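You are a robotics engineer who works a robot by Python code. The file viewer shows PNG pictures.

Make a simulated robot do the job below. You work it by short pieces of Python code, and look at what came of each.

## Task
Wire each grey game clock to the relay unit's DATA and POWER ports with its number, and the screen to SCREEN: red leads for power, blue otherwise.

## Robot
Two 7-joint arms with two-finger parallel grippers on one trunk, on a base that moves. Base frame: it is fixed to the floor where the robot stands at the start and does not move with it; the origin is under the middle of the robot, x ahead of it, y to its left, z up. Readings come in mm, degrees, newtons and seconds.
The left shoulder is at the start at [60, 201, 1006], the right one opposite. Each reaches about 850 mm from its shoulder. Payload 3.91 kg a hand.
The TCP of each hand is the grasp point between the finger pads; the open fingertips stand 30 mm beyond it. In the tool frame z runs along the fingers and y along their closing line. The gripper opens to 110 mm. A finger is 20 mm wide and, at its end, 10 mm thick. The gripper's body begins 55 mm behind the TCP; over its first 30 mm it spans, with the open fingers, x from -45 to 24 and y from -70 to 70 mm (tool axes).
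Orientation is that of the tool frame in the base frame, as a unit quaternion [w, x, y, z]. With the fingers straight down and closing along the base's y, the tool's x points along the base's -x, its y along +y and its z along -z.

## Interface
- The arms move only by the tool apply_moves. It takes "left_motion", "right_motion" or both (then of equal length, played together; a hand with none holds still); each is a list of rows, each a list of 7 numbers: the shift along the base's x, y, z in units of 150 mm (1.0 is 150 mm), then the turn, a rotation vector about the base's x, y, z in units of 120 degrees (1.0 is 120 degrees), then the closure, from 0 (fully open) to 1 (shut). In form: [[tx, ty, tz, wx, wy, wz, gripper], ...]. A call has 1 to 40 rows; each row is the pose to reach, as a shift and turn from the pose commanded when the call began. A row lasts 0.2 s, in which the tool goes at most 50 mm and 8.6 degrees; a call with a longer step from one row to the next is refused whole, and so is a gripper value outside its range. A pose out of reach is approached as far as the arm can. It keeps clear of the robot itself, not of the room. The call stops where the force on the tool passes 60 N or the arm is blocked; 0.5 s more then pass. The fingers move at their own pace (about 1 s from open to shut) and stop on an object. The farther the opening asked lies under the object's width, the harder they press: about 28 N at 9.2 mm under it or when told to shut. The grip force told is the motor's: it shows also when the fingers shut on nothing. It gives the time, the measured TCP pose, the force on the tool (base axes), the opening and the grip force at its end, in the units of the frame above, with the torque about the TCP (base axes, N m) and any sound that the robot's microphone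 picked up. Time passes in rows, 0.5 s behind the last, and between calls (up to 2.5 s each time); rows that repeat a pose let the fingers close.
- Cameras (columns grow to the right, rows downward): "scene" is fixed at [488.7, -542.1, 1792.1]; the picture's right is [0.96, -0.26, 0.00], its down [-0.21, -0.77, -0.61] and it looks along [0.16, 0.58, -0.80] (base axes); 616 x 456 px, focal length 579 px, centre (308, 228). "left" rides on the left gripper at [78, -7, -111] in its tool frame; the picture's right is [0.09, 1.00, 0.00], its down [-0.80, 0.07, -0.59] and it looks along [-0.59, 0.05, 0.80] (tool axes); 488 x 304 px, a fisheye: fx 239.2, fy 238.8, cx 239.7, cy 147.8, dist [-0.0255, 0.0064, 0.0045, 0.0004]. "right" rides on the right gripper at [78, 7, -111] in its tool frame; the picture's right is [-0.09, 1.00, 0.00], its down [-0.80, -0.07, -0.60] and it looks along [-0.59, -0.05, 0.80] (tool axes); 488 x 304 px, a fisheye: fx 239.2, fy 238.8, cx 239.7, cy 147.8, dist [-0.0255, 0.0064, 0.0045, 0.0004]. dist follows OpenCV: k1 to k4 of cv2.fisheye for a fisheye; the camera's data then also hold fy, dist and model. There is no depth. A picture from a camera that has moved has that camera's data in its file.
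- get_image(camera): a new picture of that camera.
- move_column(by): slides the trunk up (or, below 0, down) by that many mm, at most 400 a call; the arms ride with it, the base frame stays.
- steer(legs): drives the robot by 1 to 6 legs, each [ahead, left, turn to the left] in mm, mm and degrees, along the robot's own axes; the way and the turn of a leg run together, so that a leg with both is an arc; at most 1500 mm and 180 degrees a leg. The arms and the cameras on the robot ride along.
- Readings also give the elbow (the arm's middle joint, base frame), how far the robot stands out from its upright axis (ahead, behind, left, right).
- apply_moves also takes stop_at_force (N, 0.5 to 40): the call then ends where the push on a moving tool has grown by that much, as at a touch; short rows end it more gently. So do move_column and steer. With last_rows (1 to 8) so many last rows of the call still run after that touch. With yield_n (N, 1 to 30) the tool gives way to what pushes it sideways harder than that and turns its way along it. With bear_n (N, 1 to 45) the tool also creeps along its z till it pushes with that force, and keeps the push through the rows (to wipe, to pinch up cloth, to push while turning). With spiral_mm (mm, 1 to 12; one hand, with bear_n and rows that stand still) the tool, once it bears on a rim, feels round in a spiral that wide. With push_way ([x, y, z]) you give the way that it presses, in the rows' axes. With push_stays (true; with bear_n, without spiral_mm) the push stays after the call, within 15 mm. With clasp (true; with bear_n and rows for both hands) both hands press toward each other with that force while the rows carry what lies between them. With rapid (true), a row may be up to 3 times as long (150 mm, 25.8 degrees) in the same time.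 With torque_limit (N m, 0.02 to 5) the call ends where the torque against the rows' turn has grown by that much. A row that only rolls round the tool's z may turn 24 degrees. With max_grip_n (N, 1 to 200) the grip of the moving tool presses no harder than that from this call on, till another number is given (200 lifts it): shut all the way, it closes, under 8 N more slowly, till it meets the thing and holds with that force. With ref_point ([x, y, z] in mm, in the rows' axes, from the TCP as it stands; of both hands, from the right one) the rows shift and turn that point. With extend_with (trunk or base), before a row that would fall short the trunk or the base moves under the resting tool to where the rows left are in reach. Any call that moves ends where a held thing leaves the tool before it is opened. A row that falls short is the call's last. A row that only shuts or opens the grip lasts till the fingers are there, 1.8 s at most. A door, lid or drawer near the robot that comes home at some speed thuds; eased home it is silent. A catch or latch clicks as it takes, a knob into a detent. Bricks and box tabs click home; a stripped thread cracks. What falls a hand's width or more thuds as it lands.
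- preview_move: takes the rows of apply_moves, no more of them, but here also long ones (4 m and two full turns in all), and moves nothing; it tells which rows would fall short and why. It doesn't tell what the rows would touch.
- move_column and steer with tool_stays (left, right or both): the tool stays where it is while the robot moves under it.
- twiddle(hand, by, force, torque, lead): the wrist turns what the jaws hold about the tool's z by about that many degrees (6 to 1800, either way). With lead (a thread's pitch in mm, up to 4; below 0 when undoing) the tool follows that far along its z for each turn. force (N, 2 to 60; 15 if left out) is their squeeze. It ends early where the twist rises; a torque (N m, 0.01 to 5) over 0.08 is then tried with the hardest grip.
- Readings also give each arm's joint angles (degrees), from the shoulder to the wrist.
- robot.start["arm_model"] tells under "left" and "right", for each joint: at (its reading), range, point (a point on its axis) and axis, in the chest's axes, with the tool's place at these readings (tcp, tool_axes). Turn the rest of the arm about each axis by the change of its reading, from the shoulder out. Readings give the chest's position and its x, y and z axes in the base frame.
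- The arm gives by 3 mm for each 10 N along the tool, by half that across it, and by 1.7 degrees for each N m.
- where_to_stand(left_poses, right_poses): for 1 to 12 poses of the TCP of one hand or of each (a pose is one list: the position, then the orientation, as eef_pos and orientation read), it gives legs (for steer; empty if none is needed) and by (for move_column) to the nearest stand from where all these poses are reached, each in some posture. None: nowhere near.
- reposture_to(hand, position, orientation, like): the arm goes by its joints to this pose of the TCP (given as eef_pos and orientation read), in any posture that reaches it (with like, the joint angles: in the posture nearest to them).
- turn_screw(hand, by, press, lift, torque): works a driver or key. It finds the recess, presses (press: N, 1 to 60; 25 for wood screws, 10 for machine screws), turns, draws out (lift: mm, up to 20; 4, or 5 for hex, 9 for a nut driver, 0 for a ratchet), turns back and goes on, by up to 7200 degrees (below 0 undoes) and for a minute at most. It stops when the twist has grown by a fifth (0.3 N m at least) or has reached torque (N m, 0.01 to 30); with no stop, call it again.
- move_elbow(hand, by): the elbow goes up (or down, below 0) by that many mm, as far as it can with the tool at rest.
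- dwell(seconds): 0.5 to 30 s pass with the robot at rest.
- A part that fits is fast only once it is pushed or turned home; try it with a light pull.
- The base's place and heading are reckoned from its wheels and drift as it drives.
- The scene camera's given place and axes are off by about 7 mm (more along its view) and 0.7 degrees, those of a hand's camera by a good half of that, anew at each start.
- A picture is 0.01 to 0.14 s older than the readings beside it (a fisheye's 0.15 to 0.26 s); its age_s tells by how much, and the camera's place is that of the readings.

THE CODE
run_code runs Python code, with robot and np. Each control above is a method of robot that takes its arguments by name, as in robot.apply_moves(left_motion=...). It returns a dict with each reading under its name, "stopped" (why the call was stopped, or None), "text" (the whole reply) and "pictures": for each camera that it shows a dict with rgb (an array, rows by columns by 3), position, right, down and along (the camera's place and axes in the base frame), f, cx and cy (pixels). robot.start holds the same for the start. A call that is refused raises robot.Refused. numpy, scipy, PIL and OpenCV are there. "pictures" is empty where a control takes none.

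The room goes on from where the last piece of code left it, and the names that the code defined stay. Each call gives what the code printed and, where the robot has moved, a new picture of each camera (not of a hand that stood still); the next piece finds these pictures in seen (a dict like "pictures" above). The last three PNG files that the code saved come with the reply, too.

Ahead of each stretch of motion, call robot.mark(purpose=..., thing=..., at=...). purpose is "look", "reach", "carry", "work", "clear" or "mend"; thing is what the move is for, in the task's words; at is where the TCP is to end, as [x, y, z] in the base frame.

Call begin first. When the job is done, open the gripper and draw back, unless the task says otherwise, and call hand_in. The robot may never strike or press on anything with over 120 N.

Request:
begin()

```text
The code runs in /workdir/runs/start0.
time: 0.0
left_eef_pos: [387.8, 290.4, 1095.7]
left_orientation: [-0.001, 0.0, 1.0, -0.001]
left_wrist_force: [-0.1, -0.4, -0.4]
left_wrist_torque: [0.02, 0.03, 0.01]
left_gripper_width: 109.8
left_gripper_force: 0.1
left_joint angles: [-1.5, 2.6, 1.8, 93.0, -20.2, 85.8, 4.9]
left_elbow: [75.1, 315.5, 1318.7]
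right_eef_pos: [367.7, -87.3, 1078.6]
right_orientation: [-0.001, 0.0, 1.0, 0.0]
right_wrist_force: [-0.2, -0.7, -0.1]
right_wrist_torque: [-0.02, 0.0, -0.01]
right_gripper_width: 109.8
right_gripper_force: 0.2
right_joint angles: [-29.1, 12.5, 5.3, 97.4, -17.8, 82.1, 38.7]
right_elbow: [125.4, -280.4, 1329.2]
trunk travel left (down, up): [-450.0, 140.0]
robot x, y, heading: [-0.1, 2.1, -0.1]
stands out: [432.0, 287.0, 380.0, 353.0]
chest position: [1.1, -0.5, 1006.2]
chest axes: [[1.0, 0.0, -0.0013], [0.0, 1.0, -0.0004], [0.0013, 0.0004, 1.0]]
at 0 s; pictures: scene, right, left
```

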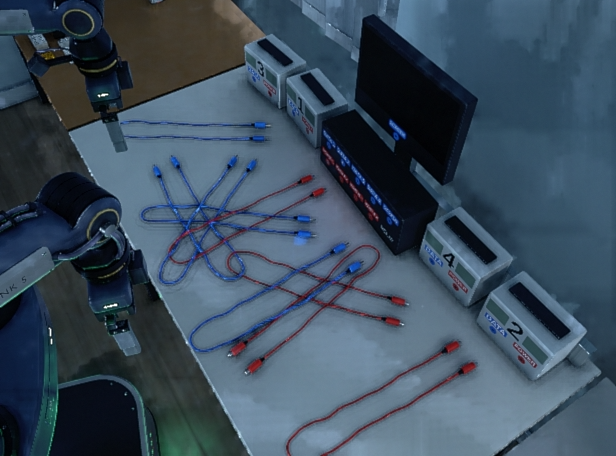

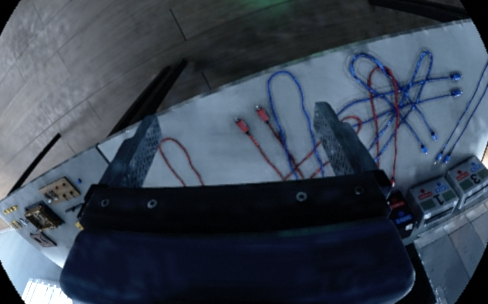

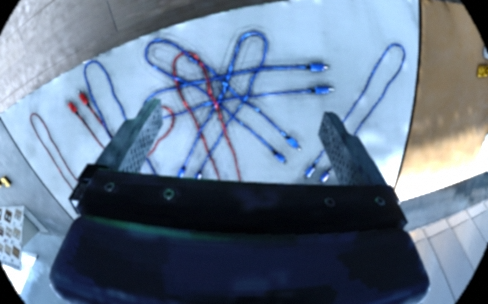

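```python
from PIL import Image
import cv2, json
print(robot.start.keys())
for k,v in robot.start.items():
    if k not in('pictures','text'): print(k, v)
for c,p in robot.start['pictures'].items():
    print(c,{k:(v if k!='rgb' else v.shape) for k,v in p.items()})
im=robot.start['pictures']['scene']['rgb']
Image.fromarray(im).resize((616*3,456*3),Image.LANCZOS).save('s.png')
```

```text
dict_keys(['stopped', 'text', 'time', 'left_eef_pos', 'left_orientation', 'left_wrist_force', 'left_wrist_torque', 'left_gripper_width', 'left_gripper_force', 'left_joint angles', 'left_elbow', 'right_eef_pos', 'right_orientation', 'right_wrist_force', 'right_wrist_torque', 'right_gripper_width', 'right_gripper_force', 'right_joint angles', 'right_elbow', 'trunk travel left (down, up)', 'robot x, y, heading', 'stands out', 'chest position', 'chest axes', 'pictures', 'arm_model'])
stopped None
time 0.0
left_eef_pos [387.8, 290.4, 1095.7]
left_orientation [-0.001, 0.0, 1.0, -0.001]
left_wrist_force [-0.1, -0.4, -0.4]
left_wrist_torque [0.02, 0.03, 0.01]
left_gripper_width 109.8
left_gripper_force 0.1
left_joint angles [-1.5, 2.6, 1.8, 93.0, -20.2, 85.8, 4.9]
left_elbow [75.1, 315.5, 1318.7]
right_eef_pos [367.7, -87.3, 1078.6]
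right_orientation [-0.001, 0.0, 1.0, 0.0]
right_wrist_force [-0.2, -0.7, -0.1]
right_wrist_torque [-0.02, 0.0, -0.01]
right_gripper_width 109.8
right_gripper_force 0.2
right_joint angles [-29.1, 12.5, 5.3, 97.4, -17.8, 82.1, 38.7]
right_elbow [125.4, -280.4, 1329.2]
trunk travel left (down, up) [-450.0, 140.0]
robot x, y, heading [-0.1, 2.1, -0.1]
stands out [432.0, 287.0, 380.0, 353.0]
chest position [1.1, -0.5, 1006.2]
chest axes [[1.0, 0.0, -0.0013], [0.0, 1.0, -0.0004], [0.0013, 0.0004, 1.0]]
arm_model {'left': {'at': [-1.45, 2.6, 1.76, 92.99, -20.16, 85.84, 4.94], 'range': [[-129.0, 129.0], [-84.0, 118.0], [-147.0, 147.0], [2.0, 152.0], [-164.0, 164.0], [-115.0, 115.0], [-172.0, 172.0]], 'point': [[58.9, 145.9, -150.8], [58.7, 201.0, 0.4], [63.2, 235.6, 95.6], [73.7, 316.3, 317.8], [172.9, 307.7, 310.7], [383.7, 289.5, 295.6], [383.8, 289.5, 225.6]], 'axis': [[-0.0012, 0.3425, 0.9395], [0.0258, 0.9392, -0.3424], [-0.0441, -0.3411, -0.939], [0.0564, 0.9376, -0.3432], [-0.9938, 0.0859, 0.0712], [0.0861, 0.9963, 0.0005], [-0.0015, -0.0004, 1.0]], 'slides': [False, False, False, False, False, False, False], 'tcp': [384.0, 289.6, 90.6], 'tool_axes': [[-1.0, 0.0, -0.0015], [0.0, 1.0, 0.0004], [0.0015, 0.0004, -1.0]]}, 'right': {'at': [-29.08, 12.55, 5.3, 97.42, -17.77, 82.14, 38.68], 'range': [[-129.0, 129.0], [-84.0, 118.0], [-147.0, 147.0], [2.0, 152.0], [-164.0, 164.0], [-115.0, 115.0], [-172.0, 172.0]], 'point': [[58.9, -146.6, -150.9], [58.7, -201.8, 0.2], [77.9, -225.7, 96.9], [122.5, -281.5, 322.4], [199.7, -219.7, 308.9], [363.8, -88.3, 280.2], [363.9, -88.3, 210.2]], 'axis': [[0.0012, 0.3433, -0.9392], [-0.4865, 0.8208, 0.2994], [0.1887, -0.2359, 0.9533], [-0.5632, 0.7692, 0.3018], [0.7734, 0.6193, -0.1353], [-0.6251, 0.7805, -0.0005], [0.0015, 0.0005, -1.0]], 'slides':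 [False, False, False, False, False, False, False], 'tcp': [364.1, -88.2, 75.2], 'tool_axes': [[-1.0, -0.0001, -0.0015], [-0.0001, 1.0, 0.0005], [0.0015, 0.0005, -1.0]]}}
scene {'position': array([ 488.7, -542.1, 1792.1]), 'right': array([ 0.9643, -0.2647,  0.    ]), 'down': array([-0.2107, -0.7676, -0.6053]), 'along': array([ 0.1602,  0.5837, -0.796 ]), 'f': 579.4, 'cx': 308.0, 'cy': 228.0, 'age_s': 0.123, 'rgb': (456, 616, 3)}
right {'position': array([ 288.5,  -79.9, 1192. ]), 'right': array([ 8.820e-02,  9.961e-01, -7.000e-04]), 'down': array([ 0.8017, -0.0706,  0.5935]), 'along': array([ 0.5912, -0.0529, -0.8048]), 'f': 239.2, 'cx': 239.7, 'cy': 147.8, 'fy': 238.8, 'dist': array([-0.0255,  0.0064,  0.0045,  0.0004]), 'model': 'fisheye', 'age_s': 0.216, 'rgb': (304, 488, 3)}
left {'position': array([ 307.9,  284.2, 1207.7]), 'right': array([-8.700e-02,  9.962e-01,  7.000e-04]), 'down': array([0.8016, 0.0696, 0.5937]), 'along': array([ 0.5914,  0.0522, -0.8046]), 'f': 239.2, 'cx': 239.7, 'cy': 147.8, 'fy': 238.8, 'dist': array([-0.0255,  0.0064,  0.0045,  0.0004]), 'model': 'fisheye', 'age_s': 0.196, 'rgb': (304, 488, 3)}
at 0 s; pictures: s.png
```

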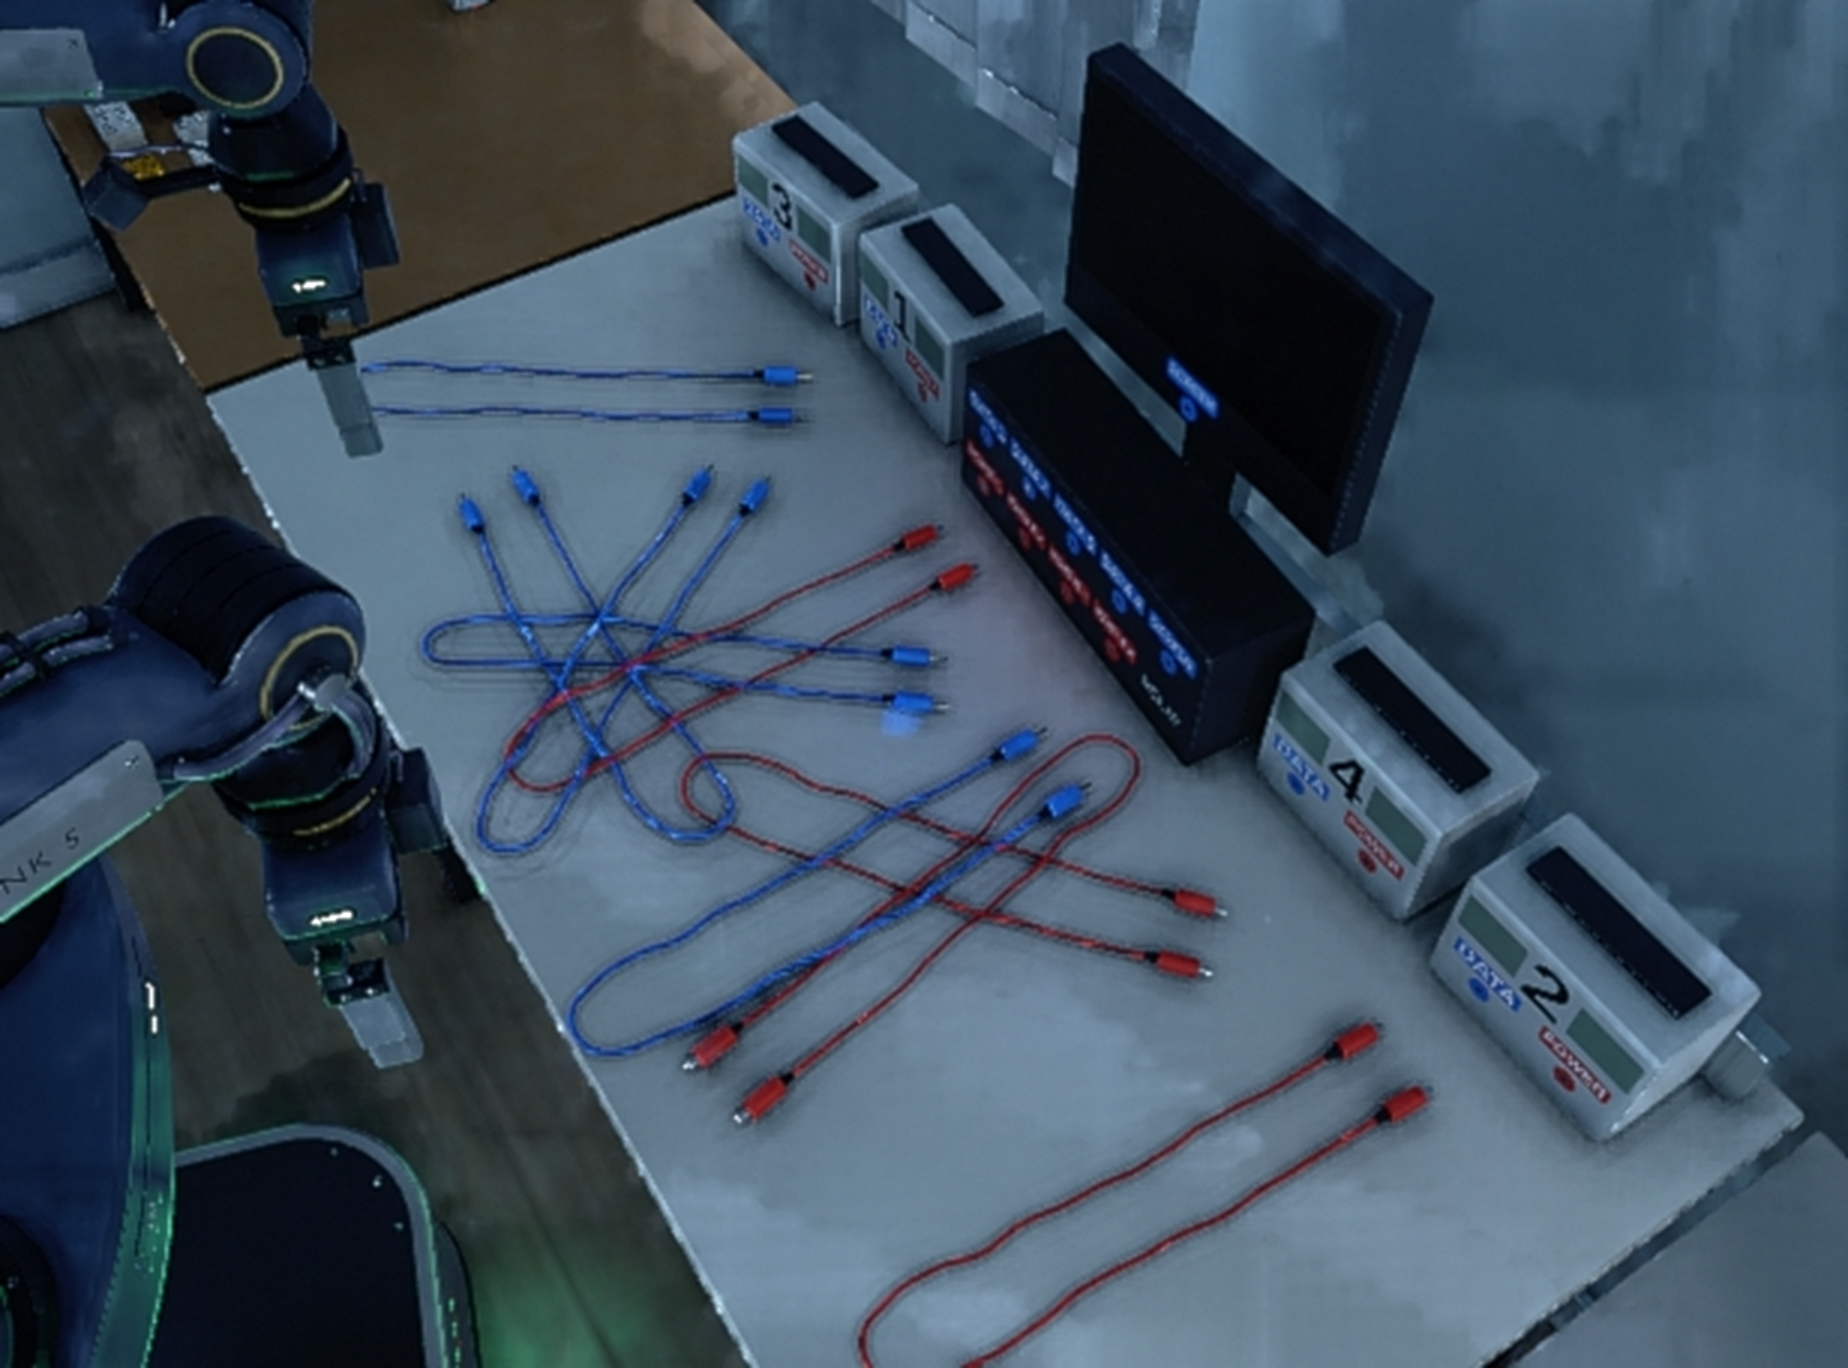

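```python
from scipy.spatial.transform import Rotation as Rot
from scipy.optimize import least_squares
def camR(p): return np.array([p['right'],p['down'],p['along']])
def ray(p,u,v):
    if p.get('model')=='fisheye':
        x=(u-p['cx'])/p['f']; y=(v-p['cy'])/p['fy']; td=np.hypot(x,y); k=p['dist']; t=td
        for _ in range(20):
            t=td/(1+k[0]*t**2+k[1]*t**4+k[2]*t**6+k[3]*t**8)
        d=np.array([np.sin(t)*x/max(td,1e-9),np.sin(t)*y/max(td,1e-9),np.cos(t)])
    else:
        d=np.array([(u-p['cx'])/p['f'],(v-p['cy'])/p['f'],1.0]); d/=np.linalg.norm(d)
    return camR(p).T@d
def proj(p,X):
    X=np.atleast_2d(np.array(X,float)); c=(X-p['position'])@camR(p).T
    if p.get('model')=='fisheye':
        r=np.hypot(c[:,0],c[:,1]); t=np.arctan2(r,c[:,2]); k=p['dist']
        td=t*(1+k[0]*t**2+k[1]*t**4+k[2]*t**6+k[3]*t**8)
        o=np.stack([p['cx']+p['f']*td*c[:,0]/np.maximum(r,1e-9),p['cy']+p['fy']*td*c[:,1]/np.maximum(r,1e-9)],1)
    else:
        o=np.stack([p['cx']+p['f']*c[:,0]/c[:,2],p['cy']+p['f']*c[:,1]/c[:,2]],1)
    return o[0] if len(o)==1 else o
def onz(p,u,v,z):
    d=ray(p,u,v); return p['position']+d*(z-p['position'][2])/d[2]
def tri(obs):
    A=np.zeros((3,3));b=np.zeros(3)
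    for p,u,v in obs:
        d=ray(p,u,v);M=np.eye(3)-np.outer(d,d);A+=M;b+=M@p['position']
    X=np.linalg.solve(A,b)
    return X,[np.round(proj(p,X)-[u,v],1) for p,u,v in obs]
def avg(cam,n=6):
    ps=[robot.get_image(camera=cam)['pictures'][cam] for _ in range(n)]
    p=dict(ps[-1]); p['rgb']=np.mean([q['rgb'].astype(float) for q in ps],0).round().astype(np.uint8); return p
def crop(p,box,s,name,gam=1.0,grid=True,pts=None):
    from PIL import ImageDraw
    x0,y0,x1,y1=box
    a=p['rgb'][y0:y1,x0:x1].astype(float)/255
    a=(a**gam*255).astype(np.uint8)
    im=Image.fromarray(a).resize(((x1-x0)*s,(y1-y0)*s),Image.BICUBIC)
    d=ImageDraw.Draw(im)
    if grid:
        st=10 if s>=6 else 20
        for x in range((x0//st+1)*st,x1,st):
            X=(x-x0+.5)*s; d.line([X,0,X,8],fill=(255,255,0)); d.text((X-8,10),str(x),fill=(255,255,0))
        for y in range((y0//st+1)*st,y1,st):
            Y=(y-y0+.5)*s; d.line([0,Y,8,Y],fill=(255,255,0)); d.text((10,Y-5),str(y),fill=(255,255,0))
    if pts is not None:
        for q in np.atleast_2d(pts):
            X=(q[0]-x0+.5)*s;Y=(q[1]-y0+.5)*s
            d.line([X-5,Y,X+5,Y],fill=(0,255,0)); d.line([X,Y-5,X,Y+5],fill=(0,255,0))
    im.save(name)
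S0=avg('scene');L0=avg('left');R0=avg('right')
print(robot.get_image(camera='scene')['text'])
crop(L0,(0,0,488,304),3,'l.png',0.9);crop(R0,(0,0,488,304),3,'r.png',0.8)
crop(S0,(230,20,450,270),6,'s.png',0.7)
```

```text
taken
at 0 s; pictures: l.png, r.png, s.png
```

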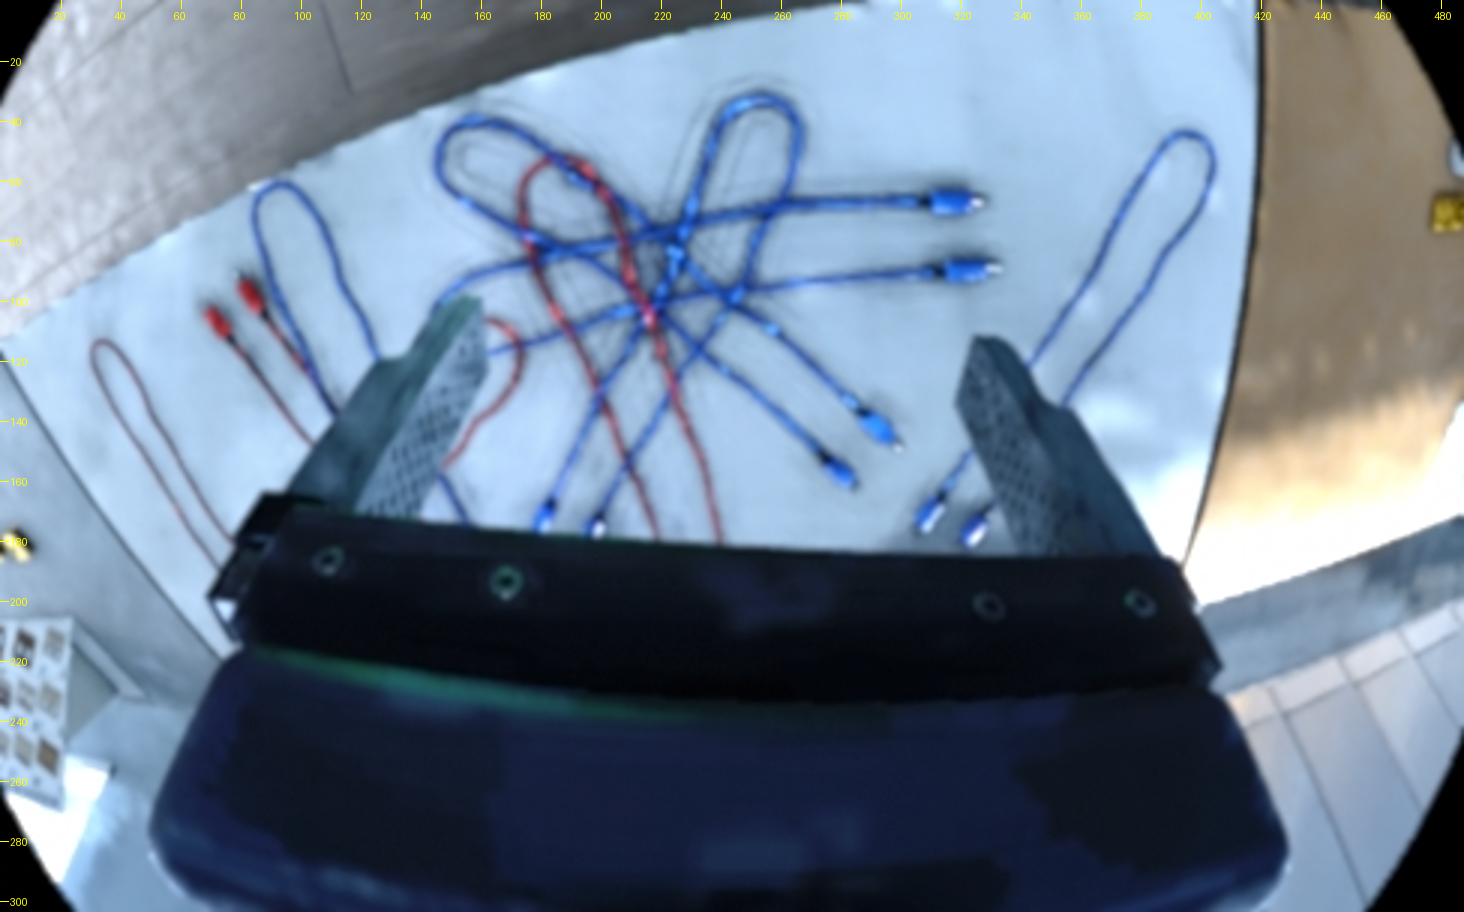

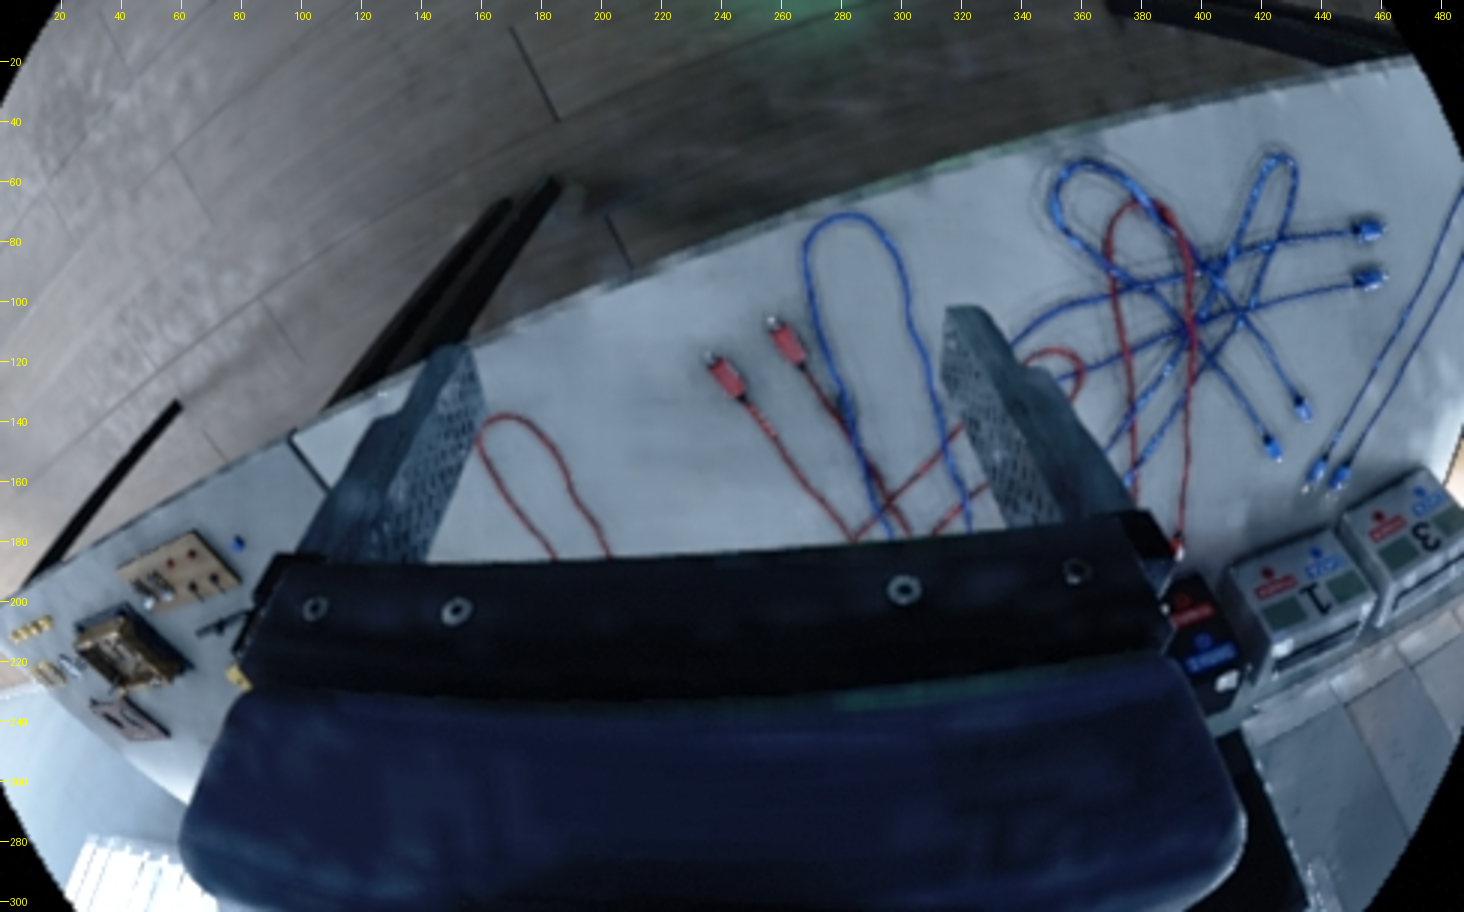

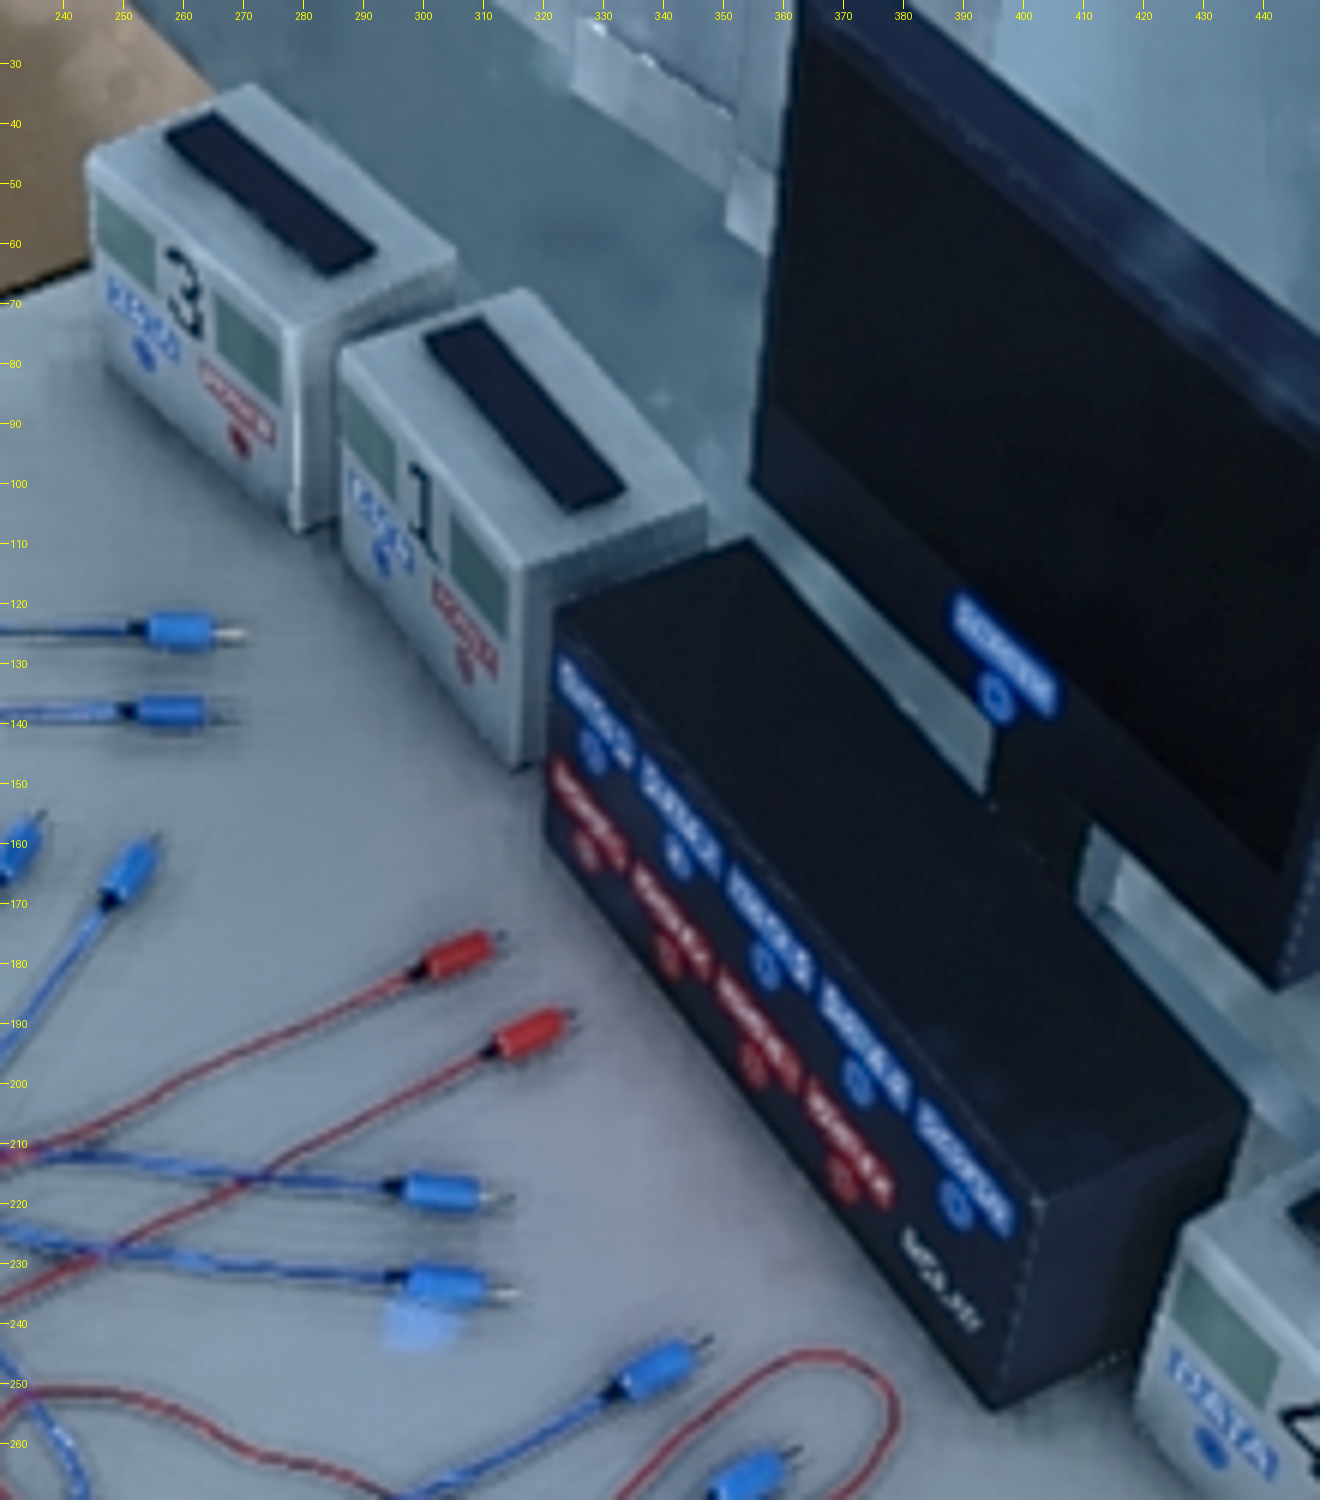

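```python
cs={
'bA1':[(S0,157,171.5),(L0,317,66.7),(R0,455,76)],
'bA2':[(S0,175,162),(L0,322,89.5),(R0,455,92.5)],
'bB1':[(S0,232.3,162),(L0,292.5,142.5),(R0,433.5,135.5)],
'bB2':[(S0,251.5,165),(L0,279.3,157),(R0,423.3,149)],
'bC1':[(S0,259.5,124.5),(L0,324,175.5),(R0,446.5,159)],
'bC2':[(S0,258,138),(L0,309.5,171),(R0,438,156)],
'r1':[(S0,238,348.5),(L0,83.3,98.5),(R0,262.3,114)],
'r2':[(S0,254.5,366),(L0,72,107),(R0,241.7,125.5)],
}
for k,o in cs.items():
    X,e=tri(o); print(k,X.round(1),e, tri(o[1:])[0].round(1))
print(tri([(S0,293,112.5),(R0,442,183.5)]),tri([(S0,307,130),(R0,424,191)]),tri([(S0,269.5,93),(R0,461,170.5)]),tri([(S0,328.5,144.5),(R0,400,212.5)]),tri([(S0,327.3,161.5),(R0,394,199.5)]))
```

```text
bA1 [408.2 428.  799.5] [array([6.8, 1.8]), array([-2.7, -3.3]), array([ 5.5, -1.9])] [423.1 445.5 769. ]
bA2 [451.6 447.2 799.7] [array([6.3, 1.8]), array([-2.9, -3. ]), array([ 5.5, -1.6])] [470.3 468.5 766. ]
bB1 [578.2 412.8 800.7] [array([4.8, 1.4]), array([-3.1, -2.3]), array([ 5. , -1.1])] [604.2 431.1 769.4]
bB2 [619.3 391.1 801.2] [array([4.7, 1.4]), array([-3.3, -2. ]), array([ 5.2, -1.2])] [648.6 408.3 769.6]
bC1 [663.6 512.3 807.6] [array([3.7, 1.9]), array([-2.2, -1.1]), array([ 4.2, -0.8])] [693.9 536.9 777.4]
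bC2 [652.  470.8 803.6] [array([4.4, 1.9]), array([-2.8, -2.2]), array([ 5. , -0.5])] [686.  495.8 768.9]
r1 [499.8 -49.6 795.8] [array([ 6. , -1.3]), array([-3.4, -2.7]), array([ 3.6, -2.4])] [514.8 -55.5 777.8]
r2 [521.7 -90.9 795.6] [array([ 5.7, -1.7]), array([-3.2, -2.4]), array([ 3.2, -2.4])] [537.3 -98.1 778. ]
(array([740.86907044, 503.53245413, 834.9774239 ]), [array([1.2, 2.1]), array([1.7, 0.2])]) (array([756.53599424, 429.6837041 , 837.34253717]), [array([1.4, 3.1]), array([2.3, 0.5])]) (array([704.40288663, 589.41204256, 830.86239087]), [array([2.2, 3.2]), array([2.6, 0.1])]) (array([776.91967239, 322.73615543, 881.31885989]), [array([1.8, 4.8]), array([3.5, 1.1])]) (array([773.58569332, 320.38020437, 834.01000608]), [array([1.2, 3.7]), array([2.7, 0.9])])
at 0 s; pictures: none, as the robot has not moved
```

```python
def q2R(q): return Rot.from_quat([q[1],q[2],q[3],q[0]]).as_matrix()
def R2q(R):
    q=Rot.from_matrix(R).as_quat(); return [q[3],q[0],q[1],q[2]]
S0['cam']='scene';L0['cam']='left';R0['cam']='right'
CAL={'scene':np.zeros(6),'left':np.zeros(6),'right':np.zeros(6)}
def corr(p,cal=None):
    c=(cal or CAL)[p['cam']]
    R=camR(p); q=dict(p)
    q['position']=p['position']+R.T@c[:3]
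    R2=Rot.from_rotvec(np.radians(c[3:])).as_matrix()@R
    q['right'],q['down'],q['along']=R2
    return q
def blobs(p,col,thr=None):
    a=p['rgb'].astype(float)
    if col=='b': m=a[...,2]-a[...,0]
    else: m=a[...,0]-a[...,2]
    return m
def topdown(p,z,name,xr=(250,1100),yr=(-550,750),s=1.2,gam=0.8,pts=None):
    from PIL import ImageDraw
    ys=np.arange(yr[1],yr[0],-1/s); xs=np.arange(xr[1],xr[0],-1/s)
    Y,X=np.meshgrid(ys,xs); P=np.stack([X.ravel(),Y.ravel(),np.full(X.size,z)],1)
    uv=proj(p,P).astype(np.float32)
    o=cv2.remap(p['rgb'],uv[:,0].reshape(X.shape),uv[:,1].reshape(X.shape),cv2.INTER_CUBIC)
    o=((o/255.)**gam*255).astype(np.uint8)
    im=Image.fromarray(o); d=ImageDraw.Draw(im)
    st=100 if s<3 else (20 if s<8 else 10)
    for x in range(int(np.ceil(xr[0]/st))*st,int(xr[1]),st):
        v=(xr[1]-x)*s; d.line([0,v,14,v],fill=(255,255,0)); d.text((16,v-5),str(x),fill=(255,255,0))
        for y in range(int(np.ceil(yr[0]/st))*st,int(yr[1]),st):
            u=(yr[1]-y)*s; d.ellipse([u-1,v-1,u+1,v+1],fill=(255,255,0))
    for y in range(int(np.ceil(yr[0]/st))*st,int(yr[1]),st):
        u=(yr[1]-y)*s; d.line([u,0,u,14],fill=(255,255,0)); d.text((u-8,16),str(y),fill=(255,255,0))
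    if pts is not None:
        for q in np.atleast_2d(pts):
            u=(yr[1]-q[1])*s; v=(xr[1]-q[0])*s
            d.line([u-5,v,u+5,v],fill=(0,255,0)); d.line([u,v-5,u,v+5],fill=(0,255,0))
    im.save(name); return o
crop(S0,(80,70,170,170),10,'a.png',0.7)
crop(S0,(80,270,170,370),10,'b.png',0.7)
```

```text
at 0 s; pictures: a.png, b.png
```

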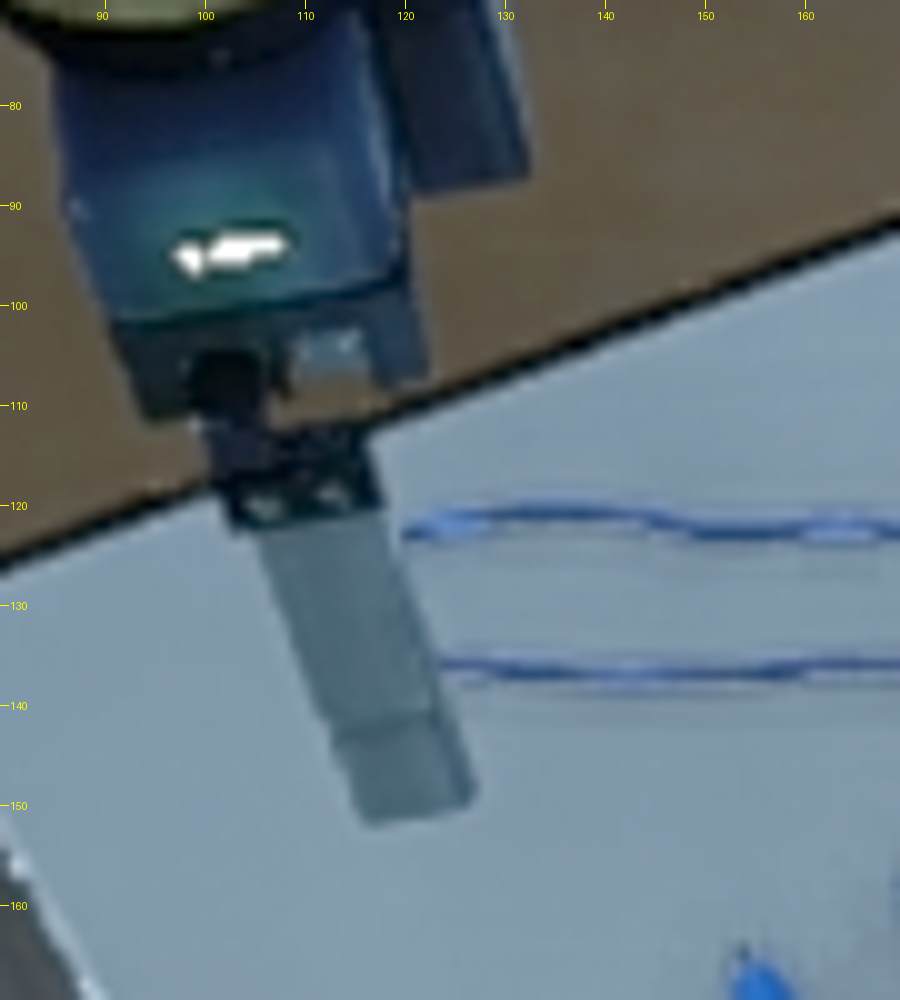

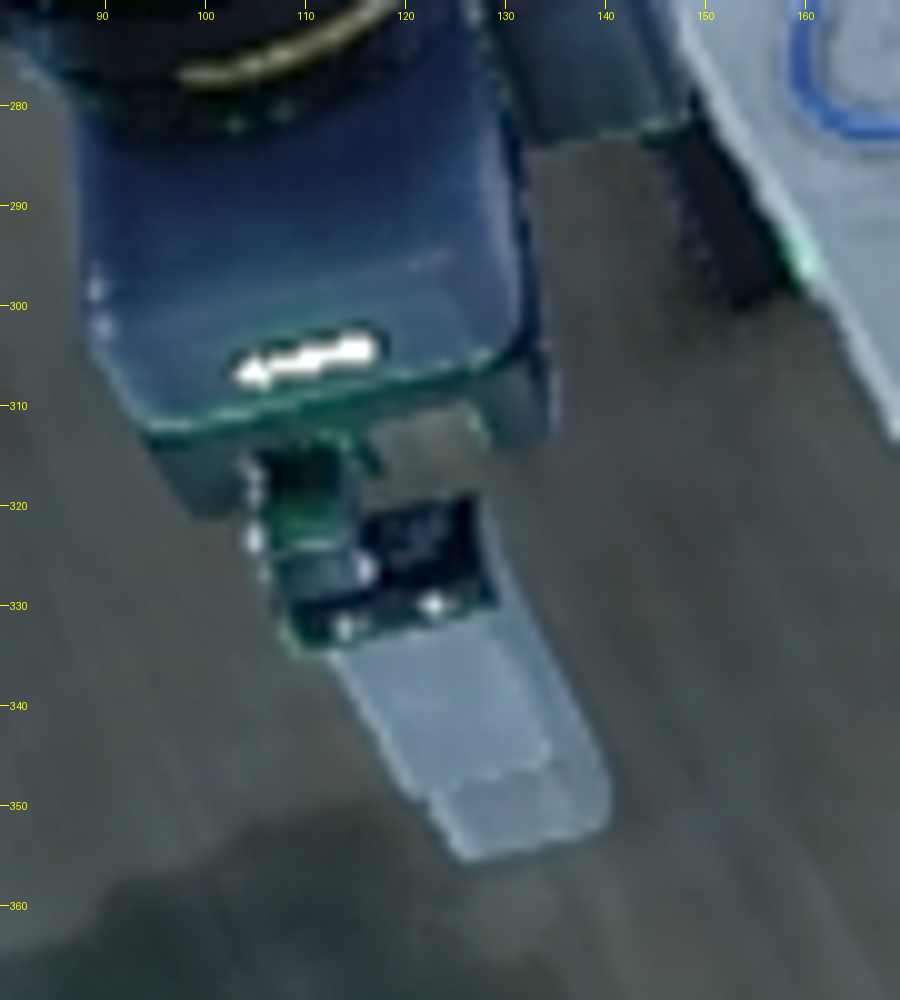

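```python
st=robot.start
def toolpt(pos,q,v): return np.array(pos)+q2R(q)@np.array(v,float)
KN=[(S0,toolpt(st['left_eef_pos'],st['left_orientation'],[0,-63,30]),121.5,151,1.0),
    (S0,toolpt(st['right_eef_pos'],st['right_orientation'],[0,-63,30]),133.5,354,1.0)]
for p,X,u,v,s in KN: print(proj(p,X),u,v)
cs2={'c1d':[(S0,293,112.5),(R0,442,183.5)],'c1p':[(S0,307,130),(R0,424,191)],'c3p':[(S0,269.5,93),(R0,461,170.5)],'rd1':[(S0,328.5,144.5),(R0,400,212.5)],'rp1':[(S0,327.3,161.5),(R0,394,199.5)]}
def ba():
    k1=list(cs);k2=list(cs2)
    x0=np.concatenate([np.zeros(18),[790]]+[tri(cs[k])[0][:2] for k in k1]+[tri(cs2[k])[0] for k in k2])
    def un(x):
        cal={'scene':x[:6],'left':x[6:12],'right':x[12:18]}
        P={k:np.r_[x[19+2*i:21+2*i],x[18]] for i,k in enumerate(k1)}
        o=19+2*len(k1)
        P.update({k:x[o+3*i:o+3*i+3] for i,k in enumerate(k2)})
        return cal,P
    def res(x):
        cal,P=un(x); r=[x[:6]/[5,5,9,.5,.5,.5],x[6:12]/[2.5,2.5,3,.3,.3,.3],x[12:18]/[2.5,2.5,3,.3,.3,.3]]
        for k,o in {**cs,**cs2}.items():
            for p,u,v in o: r.append((proj(corr(p,cal),P[k])-[u,v])/0.6)
        for p,X,u,v,s in KN: r.append((proj(corr(p,cal),X)-[u,v])/s)
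        return np.concatenate(r)
    s=least_squares(res,x0); cal,P=un(s.x)
    print(s.cost, np.sqrt(np.linalg.inv(s.jac.T@s.jac)[18,18])); return cal,P,s
cal,P,s=ba(); print(cal); 
for k in P: print(k,P[k].round(1))
print(s.fun.round(1))
CAL.update(cal)
o=topdown(corr(S0),P['r1'][2]-3,'t.png')
```

```text
[135.49364033 153.65317791] 121.5 151
[148.56517741 354.42256753] 133.5 354
26.112955580034395 3.4484342749941237
{'scene': array([ 5.49165697,  0.58417202,  3.82290478,  0.0929518 , -0.89876474,
        0.26123323]), 'left': array([-0.89575958, -0.18573134,  1.99325369, -0.08128505,  0.10549278,
        0.01202375]), 'right': array([ 3.65793614,  1.44479994, -3.14853381, -0.17466348, -0.04730907,
       -0.01964077])}
bA1 [418.6 437.8 783.6]
bA2 [463.3 458.1 783.6]
bB1 [594.4 423.6 783.6]
bB2 [637.  401.7 783.6]
bC1 [686.6 531.8 783.6]
bC2 [672.4 485.9 783.6]
r1 [511.5 -51.5 783.6]
r2 [533.9 -93.8 783.6]
c1d [771.4 534.3 806.9]
c1p [787.9 458.9 809.7]
c3p [732.6 623.3 803.6]
rd1 [807.6 346.6 858.8]
rp1 [806.3 346.  806.4]
[ 1.1  0.1  0.4  0.2 -1.8  0.5 -0.4 -0.1  0.7 -0.3  0.4  0.   1.5  0.6
 -1.  -0.6 -0.2 -0.1 -0.2  0.5 -0.1  0.7  0.8 -0.4 -0.2  0.2 -0.6  0.5
  1.3 -0.2 -0.2  0.1 -0.3  0.1  0.7  0.3  0.4  0.4 -0.2  0.1  1.  -0.2
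  0.8  0.6  1.1 -0.2 -0.9 -0.7  0.8  0.5  0.2 -0.9  0.9  0.5 -0.1 -0.
 -0.  -0.4  0.   0.4 -0.  -0.  -0.1 -0.   0.   0.1 -1.1 -1.9 -3.3 -0.4
 -0.4 -0.8 -1.2 -0.2 -0.7 -0.9 -1.8 -0.1  0.5  1.3  2.   0.6  0.1  0.4
  0.6  0.2  0.5 -0.1 -0.1 -0.6]
at 0 s; pictures: t.png
```

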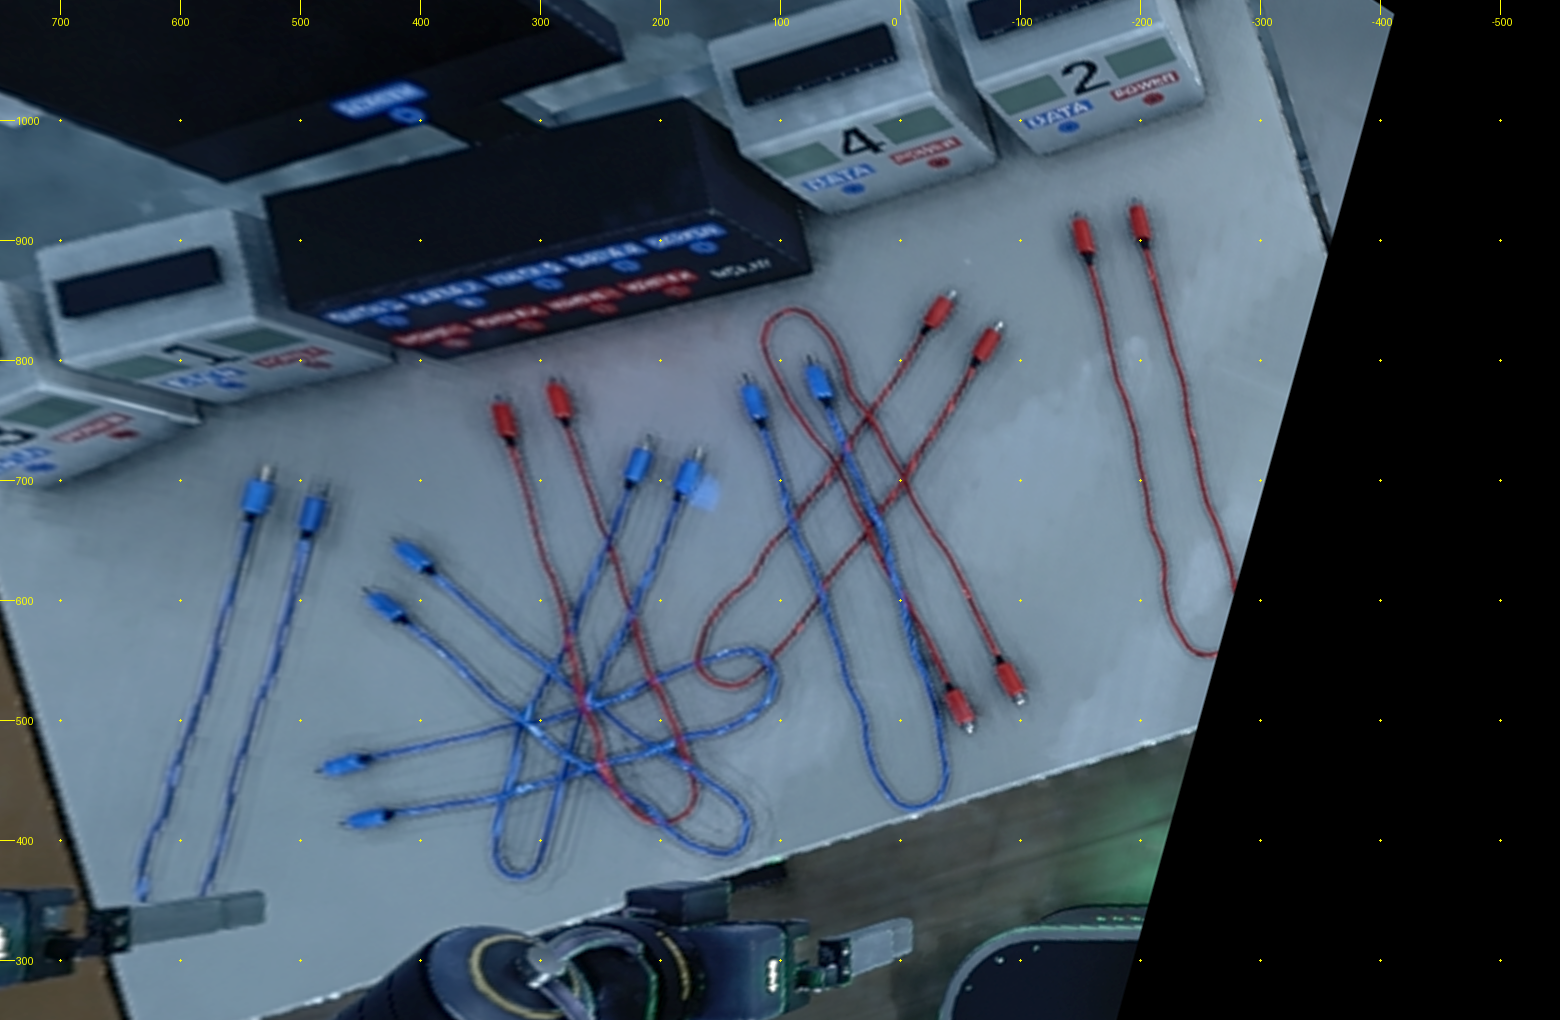

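```python
Sc=corr(S0)
ZT=776
e1=onz(Sc,140,270,ZT); 
for uv in [(69,131),(163,305),(248,455),(243,66),(601,373)]: print(uv,onz(Sc,*uv,ZT).round(0))
print('relay bottom',onz(Sc,320.5,159,ZT).round(0),onz(Sc,395,254.5,ZT).round(0))
for uv in [(48,300),(57,370),(55,420),(45,455)]:
    d=ray(Sc,*uv); 
    print(uv,[ (Sc['position']+d*(y-Sc['position'][1])/d[1]).round(0) for y in (-100,0,100)])
for uv in [(110,376),(140,400),(160,450)]:
    print(uv,onz(Sc,*uv,150).round(0),onz(Sc,*uv,250).round(0))
crop(S0,(400,190,616,400),6,'a.png',0.7)
crop(S0,(130,140,330,300),7,'b.png',0.8)
crop(S0,(180,230,420,385),6,'c.png',0.8)
```

```text
(69, 131) [224. 639. 776.]
(163, 305) [387.  83. 776.]
(248, 455) [ 489. -244.  776.]
(243, 66) [695. 783. 776.]
(601, 373) [1152. -274.  776.]
relay bottom [802. 386. 776.] [876.  77. 776.]
(48, 300) [array([ 288., -100., 1146.]), array([ 241.,    0., 1000.]), array([194., 100., 855.])]
(57, 370) [array([ 239., -100.,  959.]), array([182.,   0., 771.]), array([124., 100., 584.])]
(55, 420) [array([ 180., -100.,  784.]), array([109.,   0., 556.]), array([ 38., 100., 329.])]
(45, 455) [array([ 115., -100.,  638.]), array([ 29.,   0., 377.]), array([-57., 100., 117.])]
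(110, 376) [140. 270. 150.] [162. 221. 250.]
(140, 400) [218. 174. 150.] [235. 130. 250.]
(160, 450) [256.  18. 150.] [271. -16. 250.]
at 0 s; pictures: a.png, b.png, c.png
```

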